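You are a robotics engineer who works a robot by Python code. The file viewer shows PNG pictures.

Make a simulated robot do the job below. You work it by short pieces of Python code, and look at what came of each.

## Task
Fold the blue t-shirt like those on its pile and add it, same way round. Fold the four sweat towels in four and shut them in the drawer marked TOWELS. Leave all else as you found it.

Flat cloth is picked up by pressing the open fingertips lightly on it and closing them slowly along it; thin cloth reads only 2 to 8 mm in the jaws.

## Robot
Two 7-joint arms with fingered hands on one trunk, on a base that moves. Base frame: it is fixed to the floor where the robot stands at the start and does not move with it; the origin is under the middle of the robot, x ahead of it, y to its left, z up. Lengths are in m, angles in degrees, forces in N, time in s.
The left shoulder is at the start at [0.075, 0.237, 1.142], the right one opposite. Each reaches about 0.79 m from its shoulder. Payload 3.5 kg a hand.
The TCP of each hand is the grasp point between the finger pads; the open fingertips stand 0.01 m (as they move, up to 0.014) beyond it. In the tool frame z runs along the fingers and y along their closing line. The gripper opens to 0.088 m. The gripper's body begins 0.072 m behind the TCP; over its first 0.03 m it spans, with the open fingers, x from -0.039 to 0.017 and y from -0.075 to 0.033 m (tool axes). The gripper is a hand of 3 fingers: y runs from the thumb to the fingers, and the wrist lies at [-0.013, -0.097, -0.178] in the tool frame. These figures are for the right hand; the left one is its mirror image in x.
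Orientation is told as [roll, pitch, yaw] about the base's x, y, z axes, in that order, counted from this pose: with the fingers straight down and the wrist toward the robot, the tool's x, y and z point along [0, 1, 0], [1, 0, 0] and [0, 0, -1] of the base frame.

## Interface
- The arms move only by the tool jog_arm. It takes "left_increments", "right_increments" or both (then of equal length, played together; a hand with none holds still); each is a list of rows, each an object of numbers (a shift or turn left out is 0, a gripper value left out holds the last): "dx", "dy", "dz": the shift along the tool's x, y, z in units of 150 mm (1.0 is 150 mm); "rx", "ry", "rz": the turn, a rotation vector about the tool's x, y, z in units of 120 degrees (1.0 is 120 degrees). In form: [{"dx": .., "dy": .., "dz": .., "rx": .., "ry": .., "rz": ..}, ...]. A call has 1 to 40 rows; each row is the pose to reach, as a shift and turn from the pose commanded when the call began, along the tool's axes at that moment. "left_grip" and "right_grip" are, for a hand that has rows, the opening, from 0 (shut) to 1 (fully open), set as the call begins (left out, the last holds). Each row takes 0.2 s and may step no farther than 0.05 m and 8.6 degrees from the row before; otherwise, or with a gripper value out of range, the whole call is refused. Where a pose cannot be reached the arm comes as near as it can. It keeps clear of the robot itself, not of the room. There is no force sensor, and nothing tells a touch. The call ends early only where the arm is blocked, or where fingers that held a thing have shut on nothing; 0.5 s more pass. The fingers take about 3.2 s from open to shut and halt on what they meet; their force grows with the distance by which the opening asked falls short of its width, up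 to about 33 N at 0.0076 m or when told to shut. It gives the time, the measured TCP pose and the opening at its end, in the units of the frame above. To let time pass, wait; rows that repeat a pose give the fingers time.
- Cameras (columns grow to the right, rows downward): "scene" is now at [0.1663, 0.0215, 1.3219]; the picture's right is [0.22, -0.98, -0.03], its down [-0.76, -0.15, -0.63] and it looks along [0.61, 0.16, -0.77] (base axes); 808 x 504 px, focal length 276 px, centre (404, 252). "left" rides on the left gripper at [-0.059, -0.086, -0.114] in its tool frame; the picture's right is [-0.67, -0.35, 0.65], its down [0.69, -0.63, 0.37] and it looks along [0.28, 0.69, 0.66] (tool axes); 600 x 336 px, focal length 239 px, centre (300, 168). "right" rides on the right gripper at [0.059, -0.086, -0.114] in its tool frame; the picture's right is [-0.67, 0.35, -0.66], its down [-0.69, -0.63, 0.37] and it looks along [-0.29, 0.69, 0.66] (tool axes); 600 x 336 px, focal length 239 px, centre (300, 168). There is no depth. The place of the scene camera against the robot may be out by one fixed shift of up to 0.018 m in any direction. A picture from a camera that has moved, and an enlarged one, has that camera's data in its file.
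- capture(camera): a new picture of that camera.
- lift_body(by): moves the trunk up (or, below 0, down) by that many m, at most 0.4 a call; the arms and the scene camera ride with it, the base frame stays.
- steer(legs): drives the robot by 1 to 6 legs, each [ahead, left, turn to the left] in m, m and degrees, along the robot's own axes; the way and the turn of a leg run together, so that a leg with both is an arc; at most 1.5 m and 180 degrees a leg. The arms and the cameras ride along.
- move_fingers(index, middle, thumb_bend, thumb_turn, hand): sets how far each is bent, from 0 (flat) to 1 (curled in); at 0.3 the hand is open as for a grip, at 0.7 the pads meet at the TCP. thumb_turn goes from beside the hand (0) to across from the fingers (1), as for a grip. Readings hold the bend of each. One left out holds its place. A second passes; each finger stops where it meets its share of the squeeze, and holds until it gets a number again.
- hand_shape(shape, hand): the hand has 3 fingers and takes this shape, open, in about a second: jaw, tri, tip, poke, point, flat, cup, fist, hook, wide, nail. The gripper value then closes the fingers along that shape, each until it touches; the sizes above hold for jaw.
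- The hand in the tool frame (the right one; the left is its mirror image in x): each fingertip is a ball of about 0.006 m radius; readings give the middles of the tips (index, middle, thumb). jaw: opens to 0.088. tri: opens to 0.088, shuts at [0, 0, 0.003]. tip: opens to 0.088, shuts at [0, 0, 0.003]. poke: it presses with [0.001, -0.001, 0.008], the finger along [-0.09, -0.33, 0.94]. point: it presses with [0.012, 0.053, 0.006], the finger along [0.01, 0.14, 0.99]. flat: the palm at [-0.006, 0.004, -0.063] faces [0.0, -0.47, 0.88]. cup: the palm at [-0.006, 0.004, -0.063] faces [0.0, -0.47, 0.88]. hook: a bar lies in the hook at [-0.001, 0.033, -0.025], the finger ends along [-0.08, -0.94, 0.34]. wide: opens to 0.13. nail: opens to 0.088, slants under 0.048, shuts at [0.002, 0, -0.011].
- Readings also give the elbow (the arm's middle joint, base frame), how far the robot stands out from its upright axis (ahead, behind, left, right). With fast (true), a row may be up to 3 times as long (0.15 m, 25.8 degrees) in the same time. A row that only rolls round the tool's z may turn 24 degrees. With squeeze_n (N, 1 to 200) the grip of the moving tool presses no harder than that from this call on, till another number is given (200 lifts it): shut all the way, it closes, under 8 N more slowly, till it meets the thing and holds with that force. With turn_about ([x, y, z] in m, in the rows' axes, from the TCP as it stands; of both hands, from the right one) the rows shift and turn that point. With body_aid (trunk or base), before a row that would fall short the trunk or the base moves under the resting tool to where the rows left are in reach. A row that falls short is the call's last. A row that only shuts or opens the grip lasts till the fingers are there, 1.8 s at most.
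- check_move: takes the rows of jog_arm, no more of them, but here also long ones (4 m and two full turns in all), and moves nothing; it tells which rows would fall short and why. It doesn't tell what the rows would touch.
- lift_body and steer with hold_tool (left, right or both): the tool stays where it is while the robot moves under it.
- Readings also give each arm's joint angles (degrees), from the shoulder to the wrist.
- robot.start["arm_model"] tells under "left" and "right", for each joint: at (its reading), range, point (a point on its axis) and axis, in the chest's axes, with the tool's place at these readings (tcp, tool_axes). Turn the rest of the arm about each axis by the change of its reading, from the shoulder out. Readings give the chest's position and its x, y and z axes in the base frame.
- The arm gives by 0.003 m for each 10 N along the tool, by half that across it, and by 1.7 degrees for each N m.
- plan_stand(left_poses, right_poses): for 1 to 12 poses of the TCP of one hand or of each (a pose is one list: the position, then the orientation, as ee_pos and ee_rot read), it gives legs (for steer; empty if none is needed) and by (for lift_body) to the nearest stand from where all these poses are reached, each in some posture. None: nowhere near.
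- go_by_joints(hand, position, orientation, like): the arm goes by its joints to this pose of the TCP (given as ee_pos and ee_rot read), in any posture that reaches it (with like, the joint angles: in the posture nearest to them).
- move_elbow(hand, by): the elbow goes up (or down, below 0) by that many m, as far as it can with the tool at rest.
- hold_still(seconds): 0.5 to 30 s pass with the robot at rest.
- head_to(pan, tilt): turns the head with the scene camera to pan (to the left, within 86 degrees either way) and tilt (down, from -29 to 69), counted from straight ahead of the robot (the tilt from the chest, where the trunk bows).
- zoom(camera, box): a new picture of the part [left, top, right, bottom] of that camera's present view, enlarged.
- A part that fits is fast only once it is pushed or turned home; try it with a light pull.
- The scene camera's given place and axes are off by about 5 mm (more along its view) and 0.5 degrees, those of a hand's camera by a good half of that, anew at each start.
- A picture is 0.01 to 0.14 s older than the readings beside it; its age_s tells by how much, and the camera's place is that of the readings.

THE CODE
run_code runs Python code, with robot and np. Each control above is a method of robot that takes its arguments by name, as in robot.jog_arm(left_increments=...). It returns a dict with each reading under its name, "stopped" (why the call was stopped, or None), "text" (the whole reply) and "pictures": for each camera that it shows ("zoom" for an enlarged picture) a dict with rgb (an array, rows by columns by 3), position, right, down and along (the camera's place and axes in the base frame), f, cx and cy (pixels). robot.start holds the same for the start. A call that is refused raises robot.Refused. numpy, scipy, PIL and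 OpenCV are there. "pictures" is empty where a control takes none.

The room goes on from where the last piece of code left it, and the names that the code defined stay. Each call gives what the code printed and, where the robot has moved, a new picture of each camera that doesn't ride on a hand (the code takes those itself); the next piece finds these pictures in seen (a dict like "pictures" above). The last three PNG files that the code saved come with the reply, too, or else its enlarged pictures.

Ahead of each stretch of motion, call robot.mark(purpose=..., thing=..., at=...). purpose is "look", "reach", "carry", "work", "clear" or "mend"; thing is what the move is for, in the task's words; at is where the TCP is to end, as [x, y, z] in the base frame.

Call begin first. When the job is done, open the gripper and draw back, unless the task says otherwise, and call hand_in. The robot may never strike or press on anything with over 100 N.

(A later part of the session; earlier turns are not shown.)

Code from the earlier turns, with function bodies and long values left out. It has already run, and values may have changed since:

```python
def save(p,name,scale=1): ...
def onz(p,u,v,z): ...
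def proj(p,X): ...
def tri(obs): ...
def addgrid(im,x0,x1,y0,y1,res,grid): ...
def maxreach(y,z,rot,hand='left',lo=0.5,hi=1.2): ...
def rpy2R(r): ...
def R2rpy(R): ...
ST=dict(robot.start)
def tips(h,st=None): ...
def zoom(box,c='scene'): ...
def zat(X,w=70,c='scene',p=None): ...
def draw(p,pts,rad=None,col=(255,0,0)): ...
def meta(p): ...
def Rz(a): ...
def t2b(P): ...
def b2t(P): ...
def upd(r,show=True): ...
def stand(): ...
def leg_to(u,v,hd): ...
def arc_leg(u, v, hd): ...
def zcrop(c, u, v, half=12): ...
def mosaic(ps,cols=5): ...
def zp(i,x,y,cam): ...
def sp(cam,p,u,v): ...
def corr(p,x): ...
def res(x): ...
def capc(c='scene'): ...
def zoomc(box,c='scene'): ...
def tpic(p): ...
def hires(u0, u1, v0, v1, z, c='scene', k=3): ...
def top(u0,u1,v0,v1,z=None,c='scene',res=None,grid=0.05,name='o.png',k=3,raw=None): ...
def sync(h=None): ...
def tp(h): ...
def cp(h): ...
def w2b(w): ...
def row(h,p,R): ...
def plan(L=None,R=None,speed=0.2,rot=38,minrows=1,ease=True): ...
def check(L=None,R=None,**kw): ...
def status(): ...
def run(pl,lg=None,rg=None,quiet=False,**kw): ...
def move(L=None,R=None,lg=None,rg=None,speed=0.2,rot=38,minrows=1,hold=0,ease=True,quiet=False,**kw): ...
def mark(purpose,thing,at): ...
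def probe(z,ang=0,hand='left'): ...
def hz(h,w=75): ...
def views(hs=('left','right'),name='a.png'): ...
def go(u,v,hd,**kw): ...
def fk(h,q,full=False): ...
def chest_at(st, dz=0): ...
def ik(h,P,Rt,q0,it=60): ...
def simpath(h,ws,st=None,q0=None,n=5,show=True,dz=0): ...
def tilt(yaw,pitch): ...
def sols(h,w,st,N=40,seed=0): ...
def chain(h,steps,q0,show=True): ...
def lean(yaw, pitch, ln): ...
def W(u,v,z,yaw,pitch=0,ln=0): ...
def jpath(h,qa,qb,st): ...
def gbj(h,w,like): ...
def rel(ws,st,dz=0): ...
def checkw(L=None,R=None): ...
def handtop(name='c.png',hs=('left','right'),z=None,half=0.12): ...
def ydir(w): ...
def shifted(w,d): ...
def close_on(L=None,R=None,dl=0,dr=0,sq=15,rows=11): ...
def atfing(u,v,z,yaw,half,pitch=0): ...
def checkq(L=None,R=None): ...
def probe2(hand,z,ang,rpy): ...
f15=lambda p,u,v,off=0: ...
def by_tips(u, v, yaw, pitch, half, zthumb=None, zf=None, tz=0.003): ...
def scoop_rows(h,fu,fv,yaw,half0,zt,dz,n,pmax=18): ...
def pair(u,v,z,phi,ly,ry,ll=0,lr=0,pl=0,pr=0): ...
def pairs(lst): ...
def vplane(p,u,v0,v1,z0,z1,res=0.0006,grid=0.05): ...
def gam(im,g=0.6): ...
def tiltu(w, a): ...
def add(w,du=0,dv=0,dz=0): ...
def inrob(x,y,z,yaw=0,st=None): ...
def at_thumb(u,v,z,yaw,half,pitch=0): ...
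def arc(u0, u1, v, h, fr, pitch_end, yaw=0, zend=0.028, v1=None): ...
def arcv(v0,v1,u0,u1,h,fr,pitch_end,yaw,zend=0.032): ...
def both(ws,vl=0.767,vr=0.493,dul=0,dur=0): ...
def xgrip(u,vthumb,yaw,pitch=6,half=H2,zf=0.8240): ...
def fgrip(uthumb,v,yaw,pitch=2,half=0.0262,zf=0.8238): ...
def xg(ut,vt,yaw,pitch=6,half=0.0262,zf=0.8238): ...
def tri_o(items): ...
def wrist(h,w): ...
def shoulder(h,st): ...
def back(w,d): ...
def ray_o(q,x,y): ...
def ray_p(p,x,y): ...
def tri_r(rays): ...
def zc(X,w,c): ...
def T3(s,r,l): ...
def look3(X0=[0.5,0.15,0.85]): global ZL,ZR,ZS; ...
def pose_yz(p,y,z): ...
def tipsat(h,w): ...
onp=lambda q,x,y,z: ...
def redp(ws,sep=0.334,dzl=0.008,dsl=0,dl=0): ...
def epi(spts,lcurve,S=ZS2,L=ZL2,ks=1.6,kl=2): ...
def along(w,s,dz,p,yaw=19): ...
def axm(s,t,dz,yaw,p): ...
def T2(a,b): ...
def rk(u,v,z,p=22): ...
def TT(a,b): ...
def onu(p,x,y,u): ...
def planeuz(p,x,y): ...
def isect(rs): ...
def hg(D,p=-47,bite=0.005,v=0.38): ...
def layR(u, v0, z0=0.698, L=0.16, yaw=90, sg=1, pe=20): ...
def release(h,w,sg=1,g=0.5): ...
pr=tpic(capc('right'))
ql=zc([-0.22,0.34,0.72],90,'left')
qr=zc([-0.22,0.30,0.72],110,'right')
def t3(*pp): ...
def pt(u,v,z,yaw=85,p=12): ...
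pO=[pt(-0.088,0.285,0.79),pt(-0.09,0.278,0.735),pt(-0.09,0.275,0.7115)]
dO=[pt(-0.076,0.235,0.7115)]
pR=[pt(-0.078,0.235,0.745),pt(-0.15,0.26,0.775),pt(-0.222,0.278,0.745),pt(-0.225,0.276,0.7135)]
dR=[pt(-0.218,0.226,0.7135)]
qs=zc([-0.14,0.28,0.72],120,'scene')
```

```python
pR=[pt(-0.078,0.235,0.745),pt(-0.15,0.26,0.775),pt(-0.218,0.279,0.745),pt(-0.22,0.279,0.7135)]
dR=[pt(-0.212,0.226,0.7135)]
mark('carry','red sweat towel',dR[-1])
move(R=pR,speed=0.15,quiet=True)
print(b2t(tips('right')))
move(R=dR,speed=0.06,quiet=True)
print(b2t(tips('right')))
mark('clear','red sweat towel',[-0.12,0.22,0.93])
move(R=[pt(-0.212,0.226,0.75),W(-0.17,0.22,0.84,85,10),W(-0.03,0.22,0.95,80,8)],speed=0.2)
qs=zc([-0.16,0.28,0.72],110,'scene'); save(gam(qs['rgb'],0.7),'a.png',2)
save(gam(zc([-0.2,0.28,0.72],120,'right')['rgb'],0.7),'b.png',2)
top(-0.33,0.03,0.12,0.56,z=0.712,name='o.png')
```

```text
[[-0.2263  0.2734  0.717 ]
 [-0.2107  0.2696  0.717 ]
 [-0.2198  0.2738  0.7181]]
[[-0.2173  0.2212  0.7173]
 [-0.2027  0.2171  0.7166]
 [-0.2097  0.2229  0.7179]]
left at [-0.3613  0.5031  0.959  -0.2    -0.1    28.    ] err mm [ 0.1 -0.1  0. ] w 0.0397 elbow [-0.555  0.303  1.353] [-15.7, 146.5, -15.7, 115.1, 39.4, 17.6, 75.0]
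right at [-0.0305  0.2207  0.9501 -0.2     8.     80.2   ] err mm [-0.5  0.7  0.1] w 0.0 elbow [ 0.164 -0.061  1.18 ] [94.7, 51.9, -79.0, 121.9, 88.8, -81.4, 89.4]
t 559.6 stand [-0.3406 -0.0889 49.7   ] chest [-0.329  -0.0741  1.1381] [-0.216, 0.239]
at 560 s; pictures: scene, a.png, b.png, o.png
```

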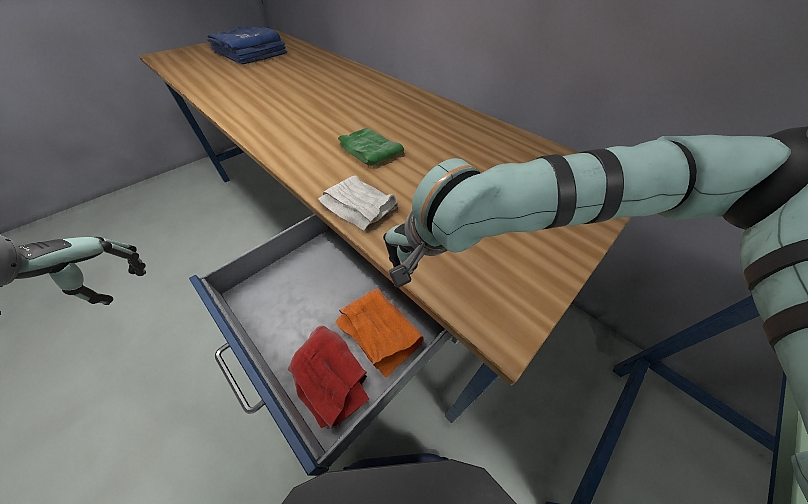

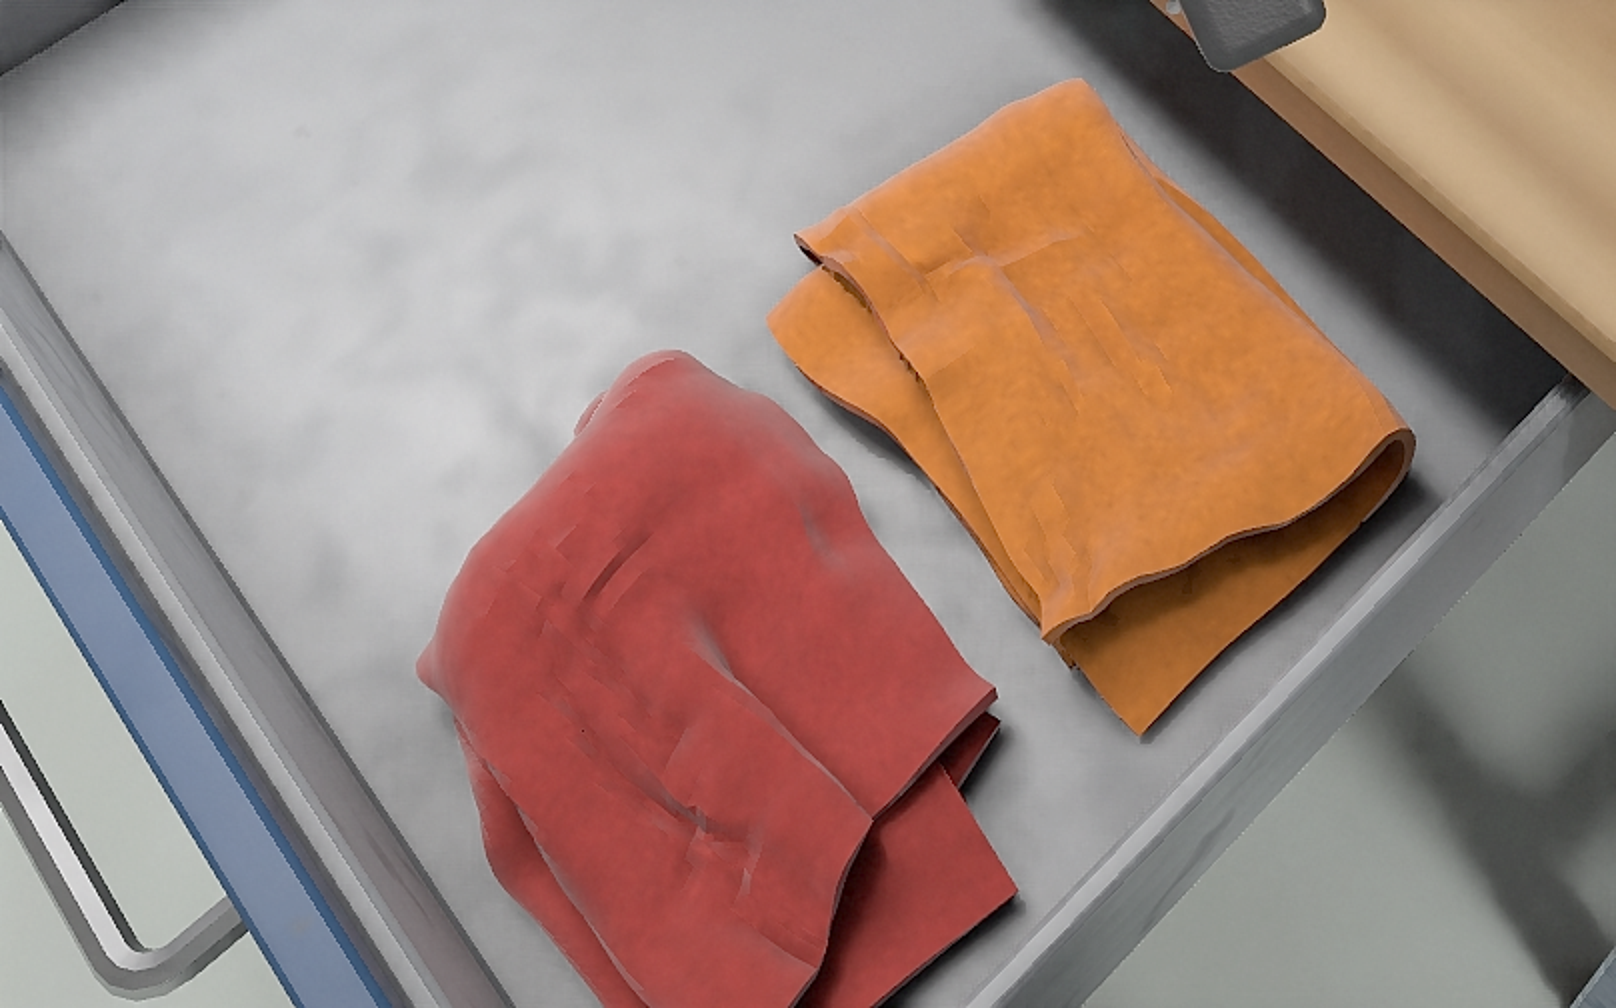

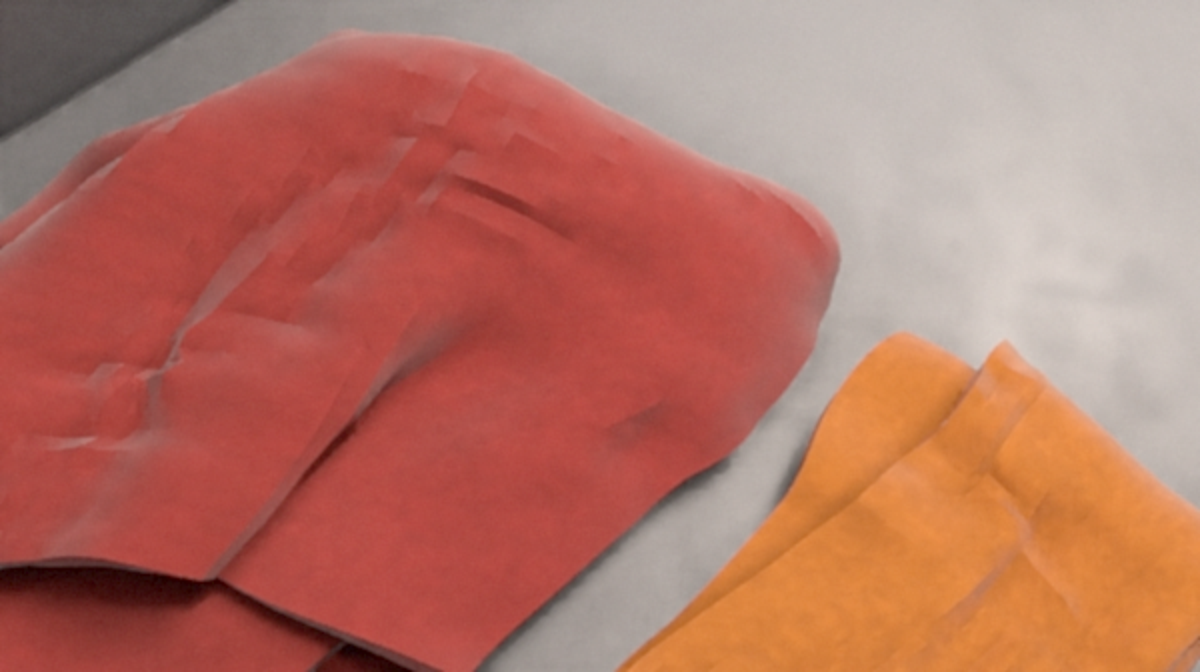

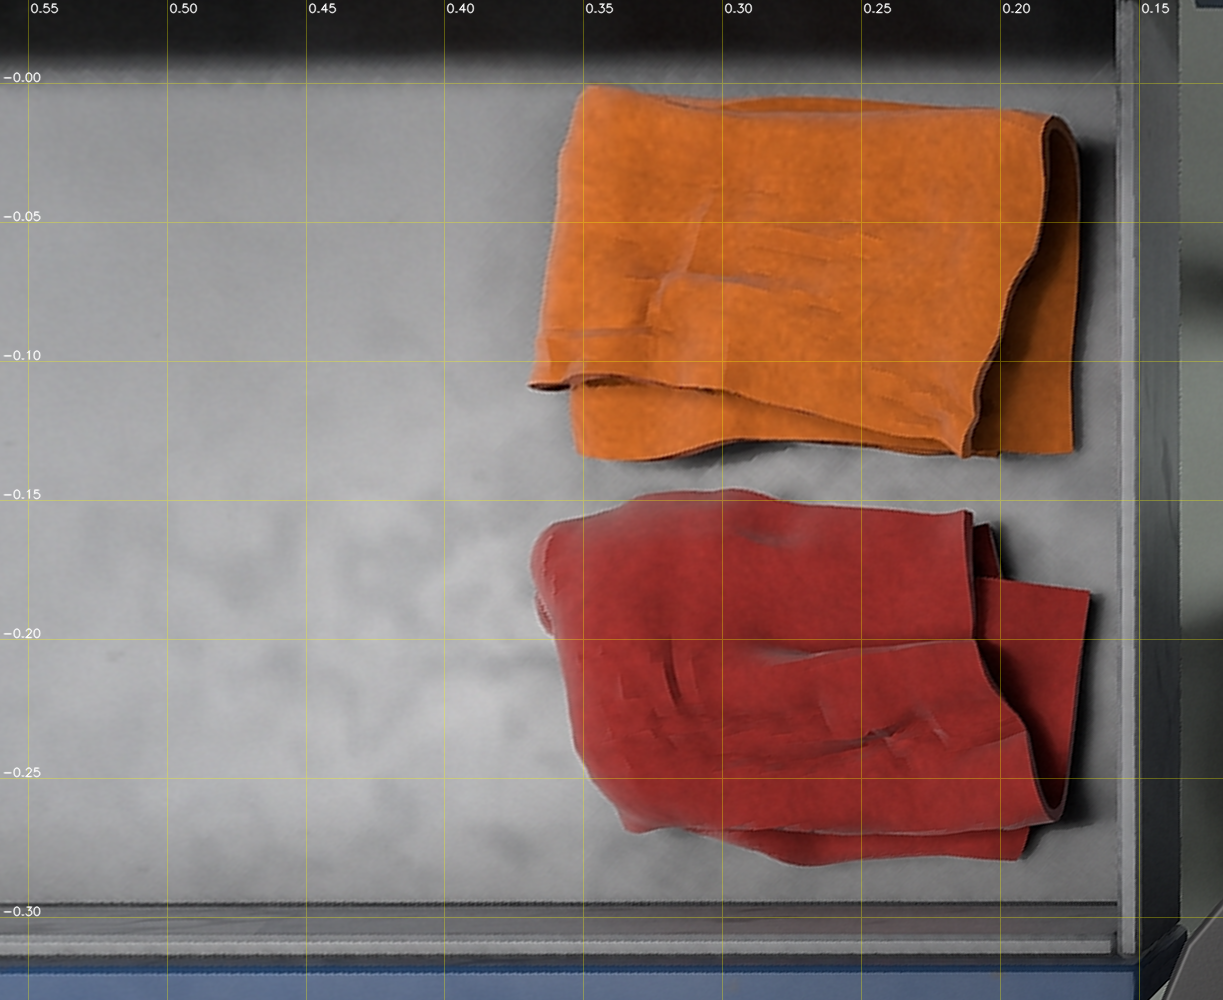

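```python
def legs_for(sts):
    cur=stand(); out=[]
    for u,v,hd in sts:
        d=Rz(-cur[2])@np.array([u-cur[0],v-cur[1],0]); t=hd-cur[2]; th=np.radians(t)
        if abs(th)>1e-4:
            V=np.array([[np.sin(th),-(1-np.cos(th))],[1-np.cos(th),np.sin(th)]])/th; w=np.linalg.solve(V,d[:2])
        else: w=d[:2]
        out.append([float(w[0]),float(w[1]),float(t)]); cur=np.array([u,v,hd])
    return out
stF=(-0.585,0.56,30)
gW=xg(0.10,0.572,90,10,half=0.0345); cW=shifted(gW,-0.021)
uu=-0.076
layw=[W(uu,0.425,0.885,90,11),W(uu,0.445,0.835,90,13),W(uu,0.49,0.785,90,14),W(uu,0.525,0.742,90,14),W(uu,0.548,0.714,90,14)]
ws=[W(0.0,0.64,0.93,80,8),add(gW,0,0,0.04),gW,cW,add(cW,0,-0.012,0.045),W(0.095,0.53,0.95,90,9),W(0.07,0.50,1.01,90,8),W(-0.05,0.42,1.0,90,10),W(uu,0.41,0.94,90,10)]+layw
print(checkq(R=rel(ws,stF))); q,e=simpath('right',ws,stF)
route=[(-0.57,-0.09,40),(-0.64,0.12,32),(-0.635,0.46,30),stF]
print(np.round(legs_for(route),3))
```

```text
every row is in reach
r [ 0.    0.64  0.93 -0.    8.   80.  ] [ 78.  70. -69.  96. 113. -64.   9.] err 0.000 elbow [-0.11  0.31  1.15]
r [ 0.1    0.608  0.873  0.    10.    90.   ] [ 74.  57. -65.  58. 128. -75. -29.] err 0.000 elbow [-0.1   0.36  1.1 ]
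r [ 0.1    0.608  0.833  0.    10.    90.   ] [ 71.  54. -65.  55. 126. -72. -33.] err 0.000 elbow [-0.11  0.37  1.08]
r [ 0.1    0.587  0.833  0.    10.    90.   ] [ 69.  57. -64.  57. 127. -72. -34.] err 0.000 elbow [-0.11  0.35  1.08]
r [ 0.1    0.575  0.878  0.    10.    90.   ] [ 72.  62. -64.  62. 129. -76. -30.] err 0.000 elbow [-0.11  0.33  1.11]
r [ 0.095  0.53   0.95   0.     9.    90.   ] [ 74.  73. -62.  70. 136. -83. -27.] err 0.000 elbow [-0.12  0.29  1.15]
r [ 0.07  0.5   1.01  0.    8.   90.  ] [ 76.  83. -60.  80. 142. -87. -22.] err 0.000 elbow [-0.14  0.25  1.18]
r [-0.05  0.42  1.   -0.   10.   90.  ] [ 63. 112. -59. 113. 146. -69. -29.] err 0.000 elbow [-0.24  0.16  1.24]
r [-0.076  0.41   0.94  -0.    10.    90.   ] [ 57. 114. -66. 120. 139. -54. -36.] err 0.000 elbow [-0.25  0.15  1.24]
r [-0.076  0.425  0.885 -0.    11.    90.   ] [ 54. 106. -68. 119. 126. -48. -32.] err 0.000 elbow [-0.22  0.16  1.21]
r [-0.076  0.445  0.835  0.    13.    90.   ] [ 53.  97. -71. 117. 113. -46. -23.] err 0.000 elbow [-0.19  0.18  1.17]
r [-0.076  0.49   0.785  0.    14.    90.   ] [ 54.  84. -73. 111. 100. -46. -12.] err 0.000 elbow [-0.16  0.21  1.12]
r [-0.076  0.525  0.742  0.    14.    90.   ] [ 53.  74. -75. 105.  93. -45.  -7.] err 0.000 elbow [-0.15  0.24  1.09]
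r [-0.076  0.548  0.714  0.    14.    90.   ] [ 53.  68. -76.  99.  89. -44.  -6.] err 0.000 elbow [-0.14  0.26  1.06]
[[-0.164  0.161 -9.7  ]
 [ 0.067  0.211 -8.   ]
 [ 0.179  0.289 -2.   ]
 [ 0.093  0.062  0.   ]]
at 560 s; pictures: scene
```

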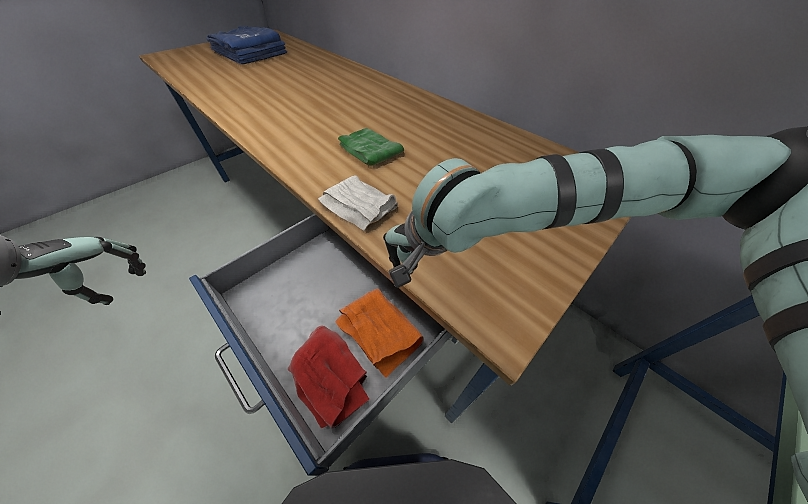

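```python
stF=(-0.605,0.58,33)
print(checkq(R=rel(ws,stF)))
mark('reach','white sweat towel',[-0.21,0.79,0.95])
r=upd(robot.steer(legs=legs_for([(-0.65,-0.04,37),stF]))); sync(); status(); print(r['text'][:200] if r.get('stopped') else '')
qs=zc([-0.2,0.3,0.72],90,'scene'); save(gam(qs['rgb'],0.7),'a.png',2)
top(-0.02,0.42,0.38,0.88,z=0.836,name='o.png')
```

```text
every row is in reach
left at [-0.4555  1.1508  0.959  -0.2    -0.1    11.2   ] err mm [0. 0. 0.] w 0.0397 elbow [-0.699  1.015  1.354] [-15.7, 146.5, -15.8, 115.1, 39.4, 17.6, 75.0]
right at [-0.2203  0.7849  0.95   -0.2     8.1    63.4   ] err mm [0. 0. 0.] w 0.0 elbow [-0.115  0.459  1.18 ] [94.7, 51.9, -79.0, 121.9, 88.8, -81.4, 89.4]
t 565.4 stand [-0.6083  0.5795 33.2   ] chest [-0.591   0.5889  1.1381] [-0.215, 0.239]
at 565 s; pictures: scene, a.png, o.png
```

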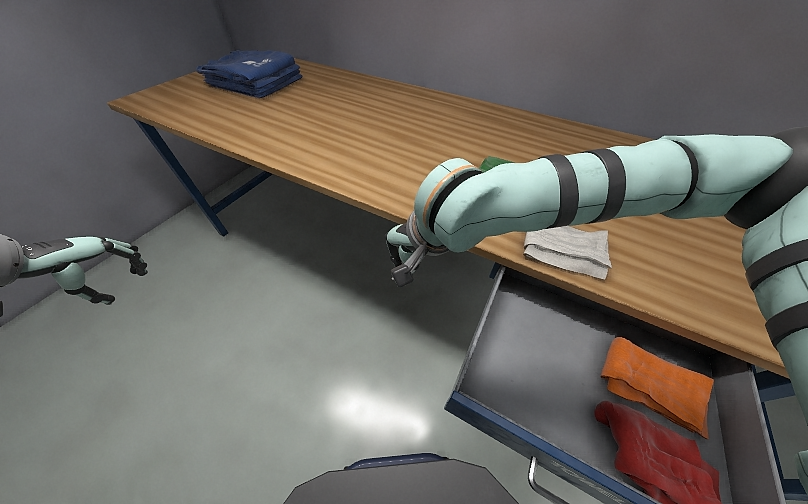

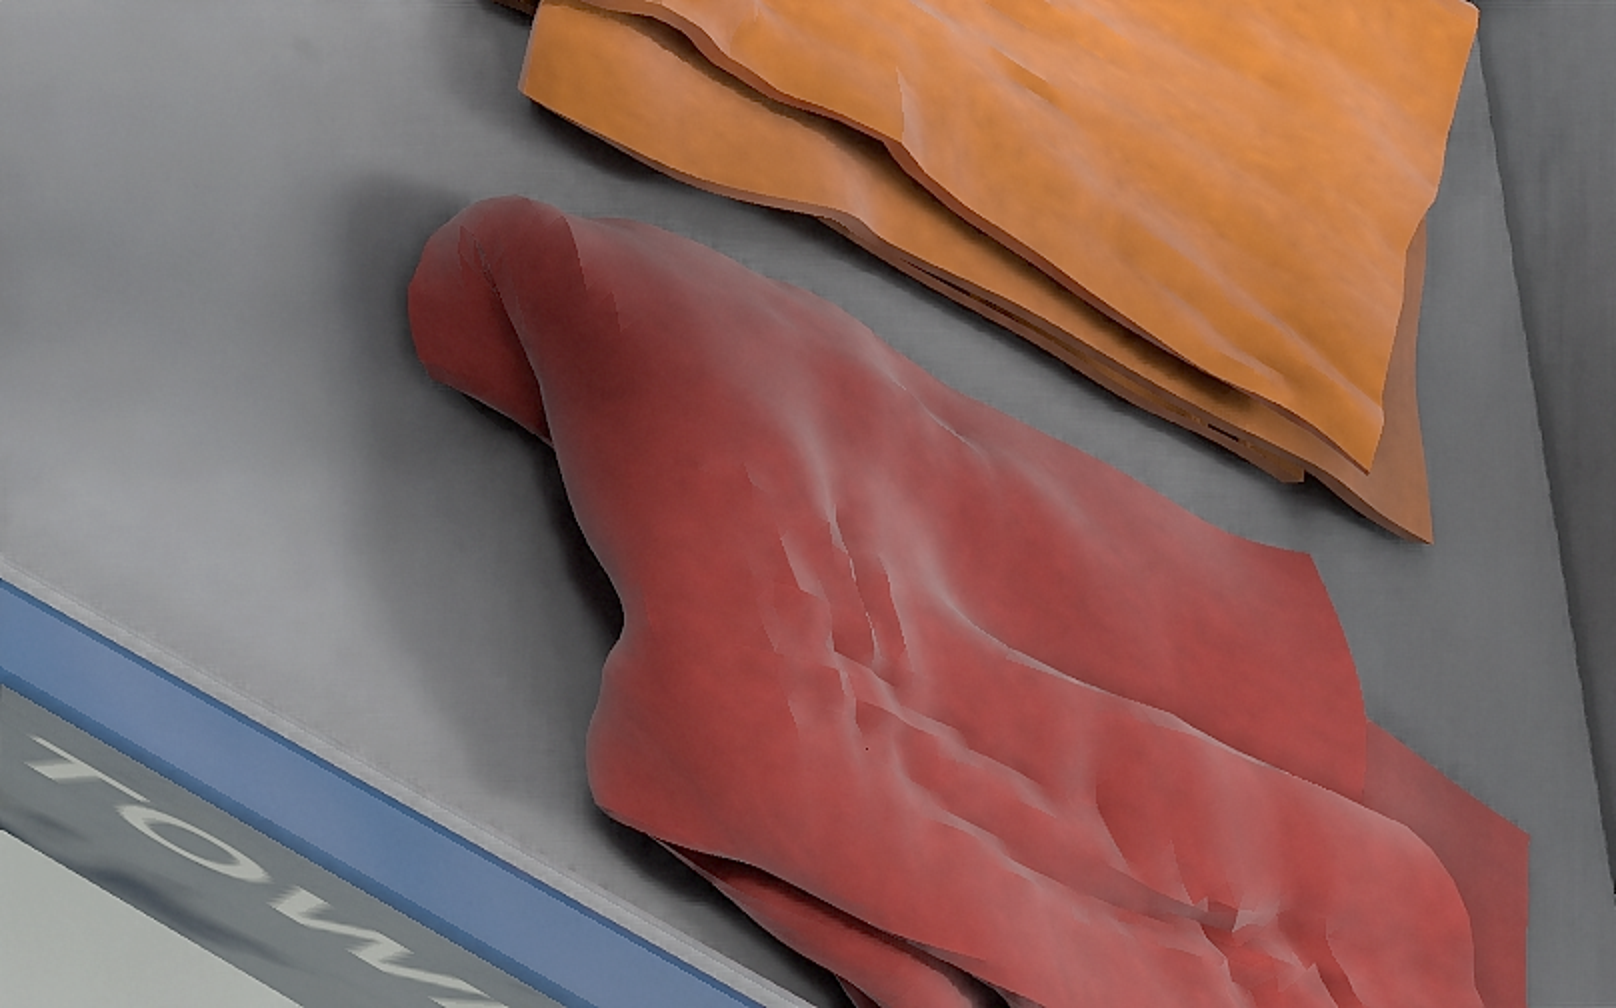

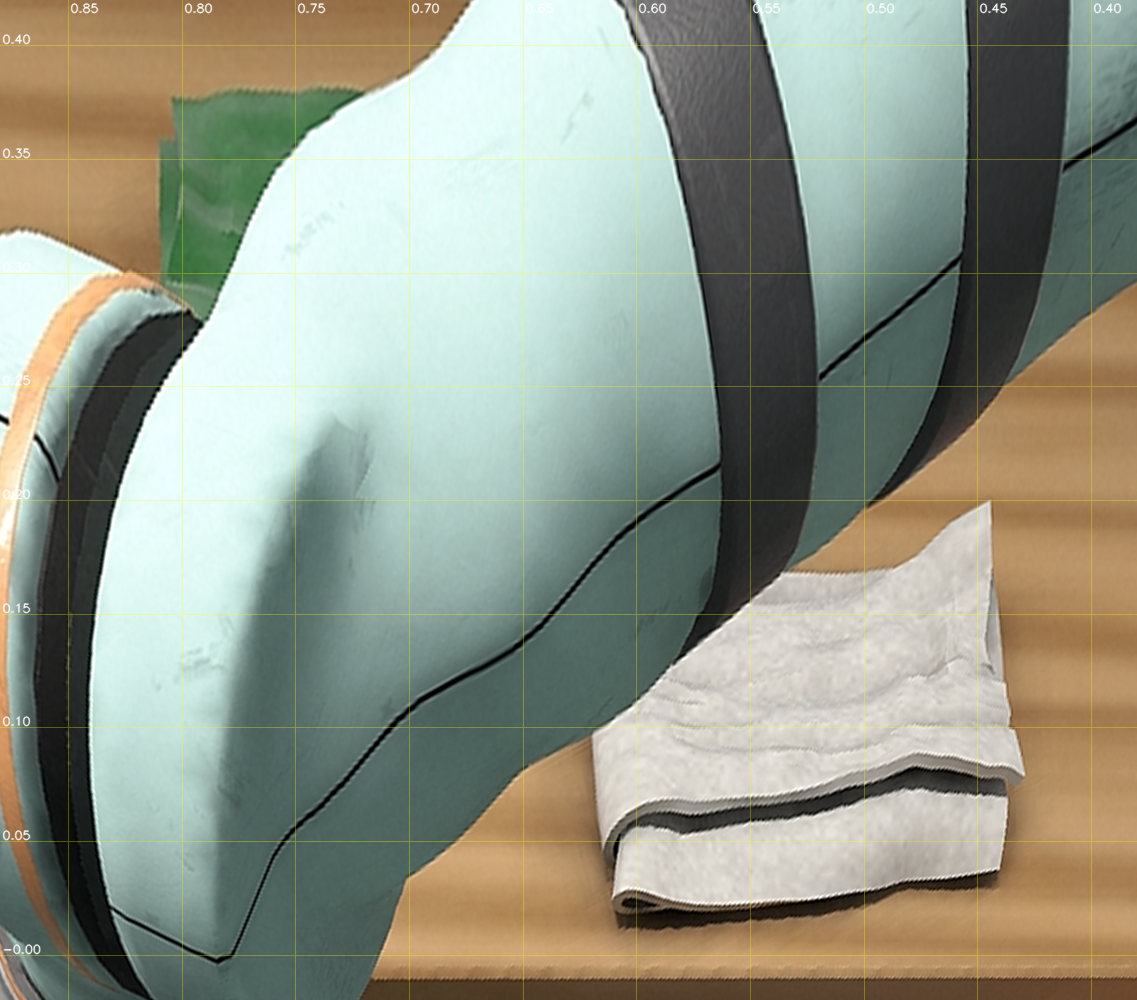

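```python
gW=xg(0.10,0.577,90,10.5,half=0.031); cW=shifted(gW,-0.018)
ws=[W(-0.03,0.67,0.93,80,9),add(gW,-0.004,0.003,0.045),gW]
ok=check(R=ws+[cW])
if ok:
    mark('reach','white sweat towel',gW)
    move(R=ws,rg=0.58,speed=0.18)
    print(b2t(tips('right')))
    views(('right',),'a.png')
```

```text
13 rows: every row is in reach
left at [-0.4564  1.1502  0.9593 -0.2    -0.1    11.2   ] err mm [-0.9 -0.6  0.3] w 0.0397 elbow [-0.699  1.015  1.353] [-15.8, 146.4, -15.7, 115.1, 39.4, 17.5, 75.0]
right at [ 0.1001  0.6085  0.8356  0.     10.3    89.7   ] err mm [ 0.1 -0.7  2.5] w 0.0496 elbow [-0.12   0.382  1.085] [68.0, 57.9, -61.6, 52.8, 127.6, -74.2, -35.5]
t 568.5 stand [-0.6083  0.5794 33.2   ] chest [-0.592   0.588   1.1383] [-0.215, 0.239]
[[0.0957 0.6383 0.8269]
 [0.1109 0.6388 0.8272]
 [0.1011 0.575  0.8398]]
at 568 s; pictures: scene, a.png
```

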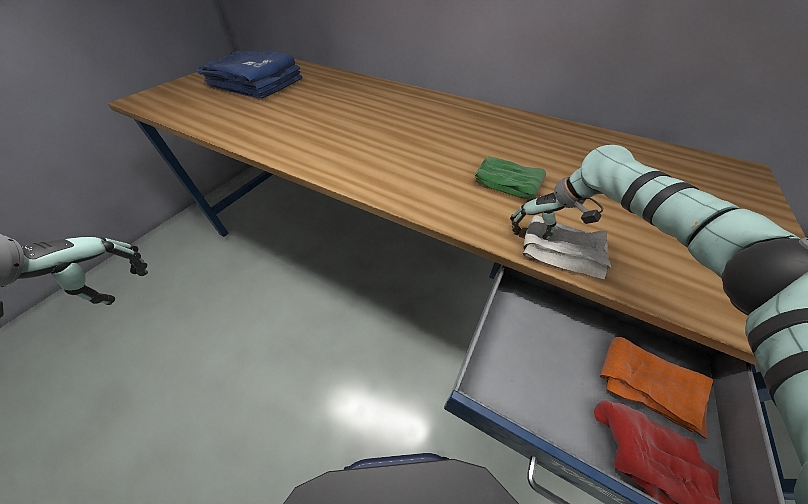

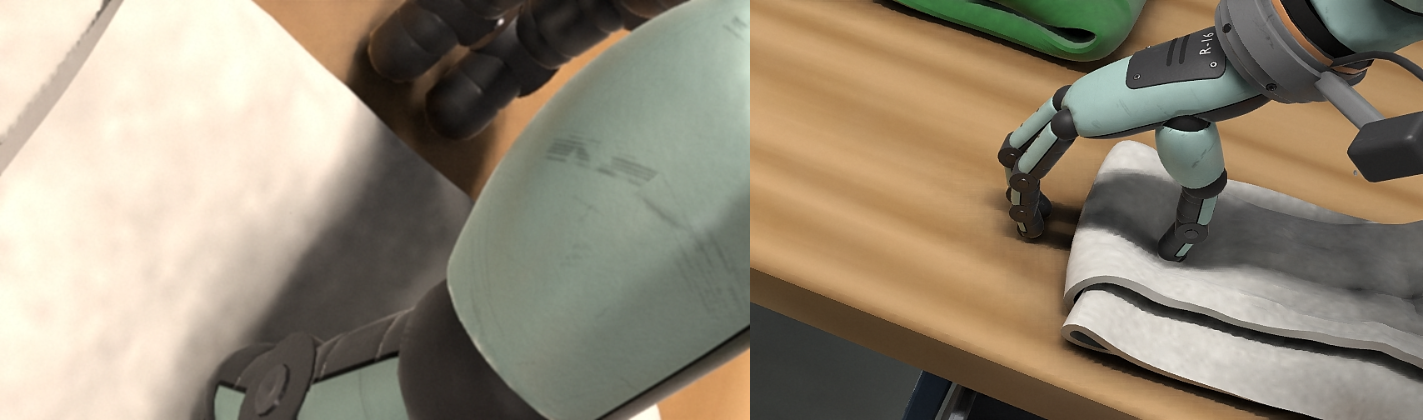

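```python
close_on(R=gW,dr=-0.018,rows=9)
mark('carry','white sweat towel',layw[-1])
move(R=[add(cW,0,-0.012,0.045)],speed=0.1)
print(ST['right_fingertips'])
views(('right',),'a.png')
save(zc([0.10,0.54,0.85],60,'scene'),'b.png',1.7)
```

```text
left at [-0.4559  1.1507  0.9591 -0.2    -0.1    11.2   ] err mm [-0.4 -0.2  0.1] w 0.0397 elbow [-0.698  1.015  1.353] [-15.8, 146.5, -15.6, 115.0, 39.4, 17.6, 75.0]
right at [ 0.1001  0.5918  0.8354  0.     10.6    89.8   ] err mm [0.1 0.6 2.3] w 0.0124 elbow [-0.122  0.368  1.085] [66.5, 60.2, -60.9, 54.7, 128.1, -74.5, -36.2]
t 570.8 stand [-0.6083  0.5795 33.2   ] chest [-0.5917  0.5884  1.1381] [-0.215, 0.239]
left at [-0.455   1.15    0.9595 -0.1    -0.1    11.2   ] err mm [ 0.5 -0.9  0.5] w 0.0397 elbow [-0.699  1.015  1.353] [-15.4, 146.6, -15.9, 115.1, 39.4, 17.7, 75.0]
right at [ 0.1004  0.5793  0.878   0.1    10.5    89.8   ] err mm [ 0.4  0.1 -0.1] w 0.0 elbow [-0.122  0.35   1.112] [69.7, 66.0, -62.6, 60.0, 131.8, -77.5, -32.7]
t 573.2 stand [-0.6083  0.5794 33.2   ] chest [-0.5902  0.588   1.1376] [-0.215, 0.239]
[[0.0064, 0.0019, 0.0021], [-0.0095, 0.002, 0.004], [0.0005, -0.0173, 0.0029]]
at 573 s; pictures: scene, a.png, b.png
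```

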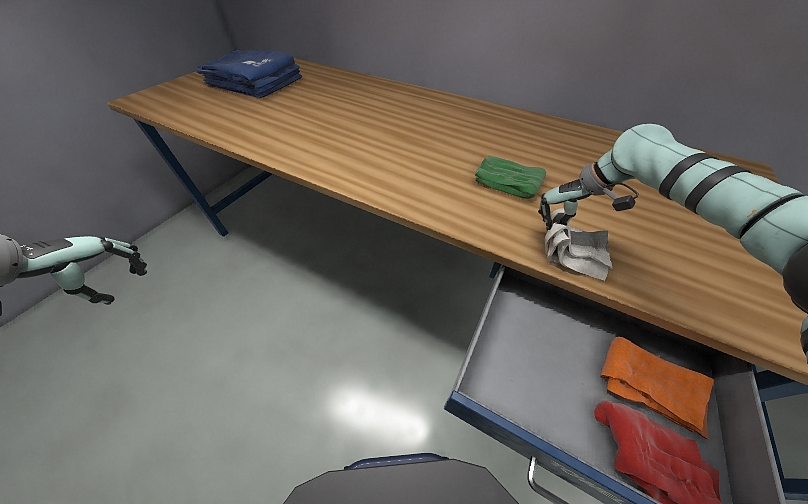

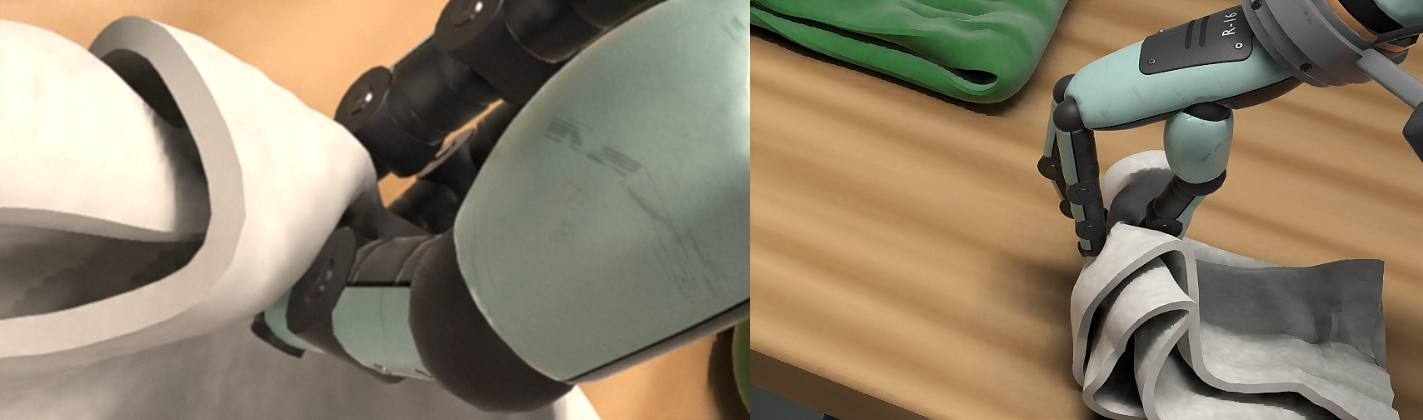

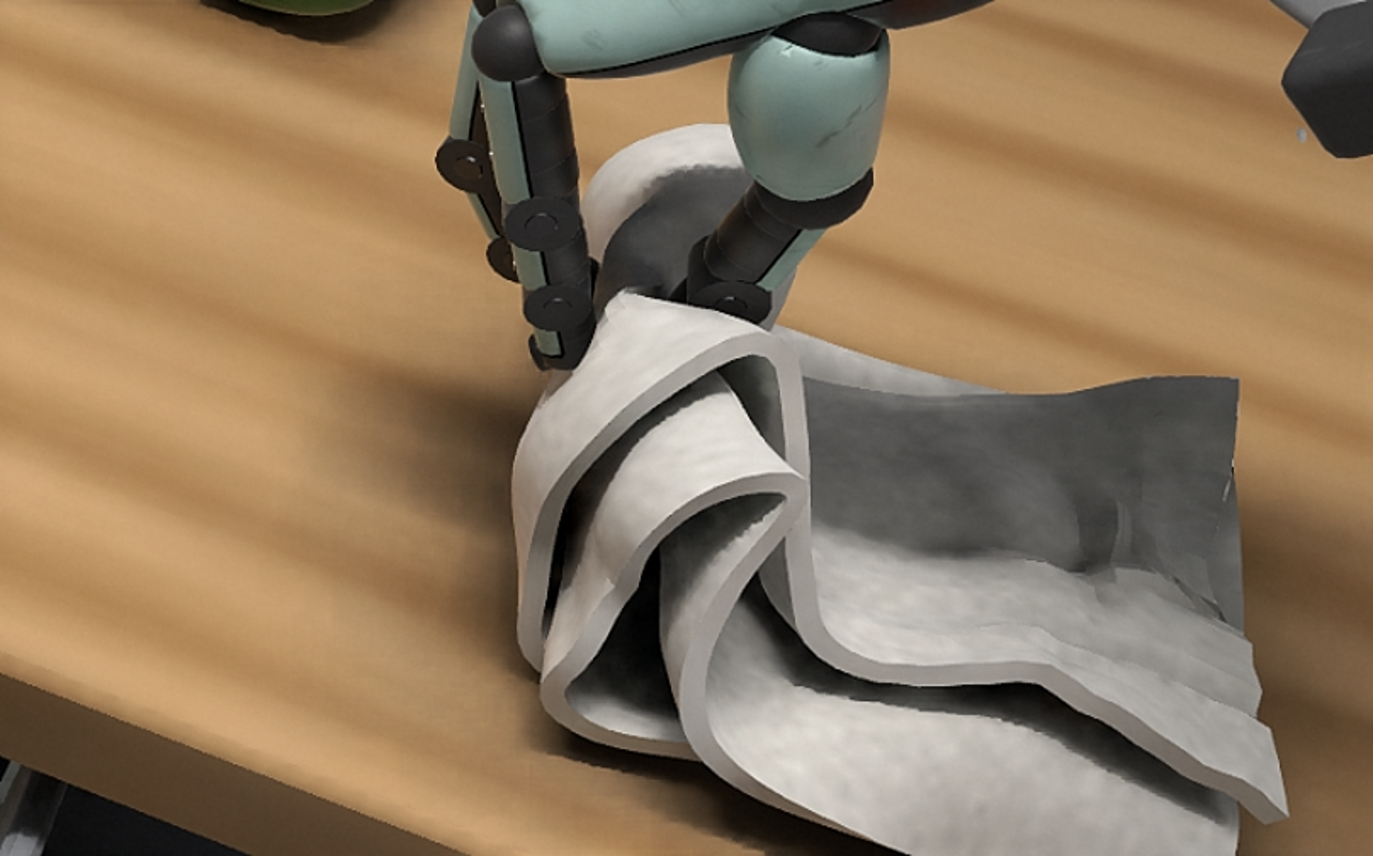

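```python
ws=[W(0.098,0.54,0.95,90,9),W(0.08,0.515,1.01,90,8),W(-0.01,0.47,1.02,90,8),W(-0.075,0.43,0.985,90,9),W(-0.08,0.425,0.93,90,10)]
ok=check(R=ws+layw)
if ok:
    move(R=ws,speed=0.16)
    print(ST['right_fingertips'])
    qs=zc([-0.08,0.41,0.84],100,'scene'); save(qs,'a.png',2)
    pr=tpic(capc('right')); save(pr,'b.png',2)
```

```text
18 rows: every row is in reach
left at [-0.4551  1.1497  0.9595 -0.1    -0.1    11.2   ] err mm [ 0.4 -1.1  0.5] w 0.0397 elbow [-0.698  1.016  1.353] [-16.3, 146.4, -15.3, 114.8, 39.4, 17.5, 75.0]
right at [-0.0808  0.4245  0.9292  0.1     9.7    90.2   ] err mm [-0.8 -0.5 -0.8] w 0.0 elbow [-0.26   0.184  1.25 ] [53.5, 116.6, -67.2, 117.9, 142.8, -51.2, -43.9]
t 576.9 stand [-0.6083  0.5794 33.2   ] chest [-0.5916  0.5868  1.1388] [-0.215, 0.239]
[[0.0059, 0.0019, 0.0029], [-0.0111, 0.0007, 0.0044], [0.0005, -0.0173, 0.0029]]
at 580 s; pictures: scene, a.png, b.png
```

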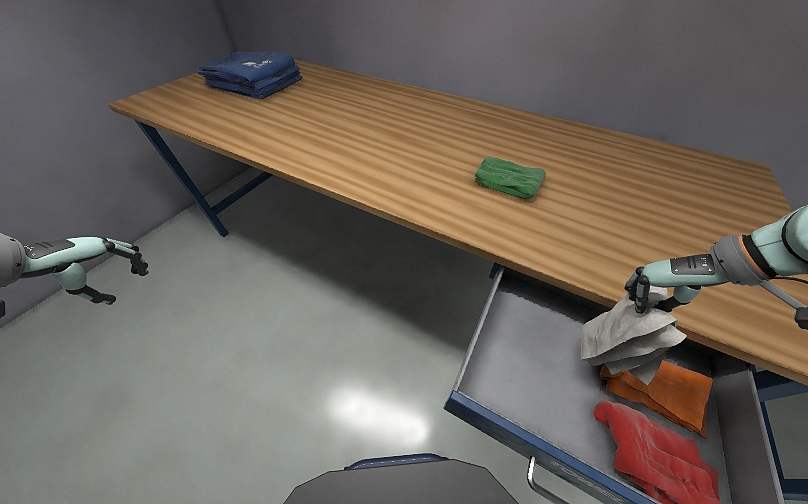

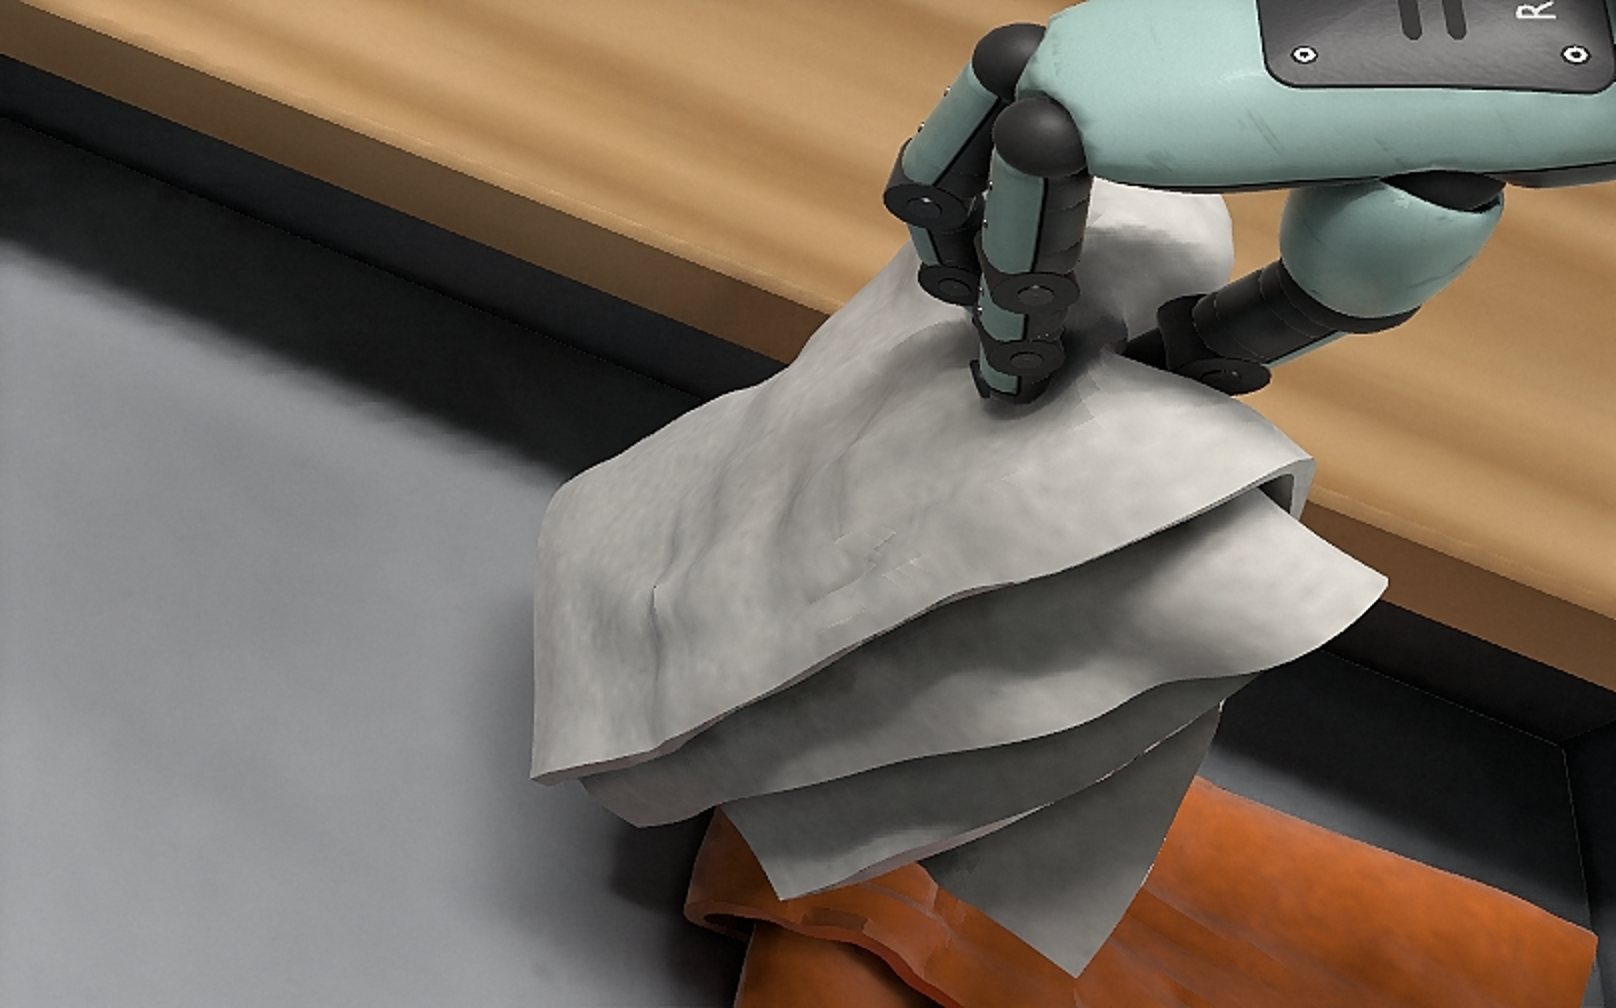

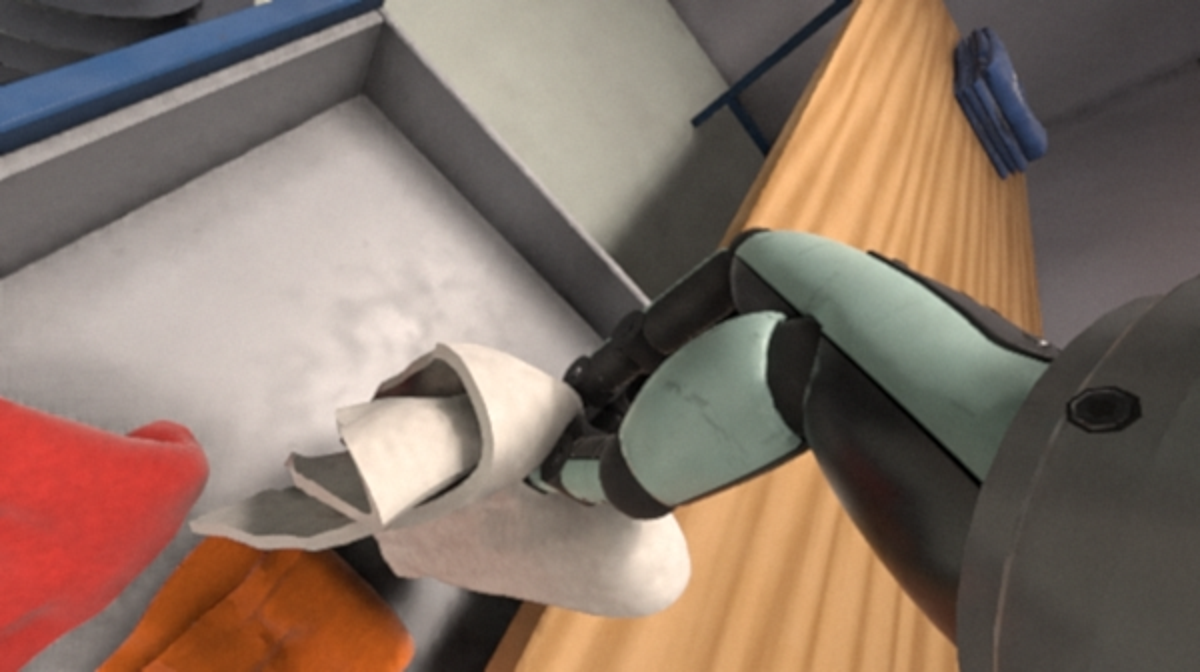

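```python
for nm,a_,b_ in [('L1',(532,778),(378,392)),('L2',(640,826),(340,415)),('L3',(782,898),(290,458)),('L4',(1078,976),(193,527)),('spine near outer',(1312,460),(440,348)),('spine near inner',(1388,580),(382,525)),('far tail',(560,485),(400,575))]:
    print(nm,t3((qs,*a_),(pr,*b_)))
```

```text
L1 (array([-0.1241,  0.4357,  0.765 ]), [0.0013, 0.0013])
L2 (array([-0.1292,  0.4134,  0.7722]), [0.0001, 0.0001])
L3 (array([-0.132 ,  0.3837,  0.7747]), [0.0003, 0.0003])
L4 (array([-0.1397,  0.344 ,  0.8102]), [0.0001, 0.0001])
spine near outer (array([-0.1256,  0.4015,  0.9666]), [0.0058, 0.0058])
spine near inner (array([-0.1107,  0.37  ,  0.9349]), [0.0003, 0.0003])
far tail (array([-0.0063,  0.3917,  0.6911]), [0.0267, 0.0267])
at 580 s; pictures: none, as the robot has not moved
```

```python
uu=-0.075
layw=[W(-0.078,0.345,0.915,90,14),W(uu,0.335,0.895,90,16),W(uu,0.365,0.876,90,18),W(uu,0.42,0.848,90,18),W(uu,0.475,0.798,90,17),W(uu,0.525,0.747,90,14),W(uu,0.557,0.716,90,12)]
ok=check(R=layw)
if ok:
    move(R=layw[:4],speed=0.11)
    qs=zc([-0.08,0.39,0.77],100,'scene'); save(qs,'a.png',1.7)
```

```text
12 rows: every row is in reach
left at [-0.455   1.1497  0.9596 -0.1    -0.1    11.2   ] err mm [ 0.5 -1.2  0.6] w 0.0397 elbow [-0.698  1.016  1.353] [-16.2, 146.4, -15.4, 114.9, 39.4, 17.5, 75.0]
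right at [-0.075   0.4202  0.8472  0.3    17.8    90.2   ] err mm [ 0.   0.2 -0.8] w 0.0 elbow [-0.22   0.196  1.204] [48.9, 105.0, -69.4, 114.4, 121.5, -48.6, -31.3]
t 582.5 stand [-0.6083  0.5794 33.2   ] chest [-0.5912  0.587   1.1388] [-0.215, 0.239]
at 583 s; pictures: scene, a.png
```

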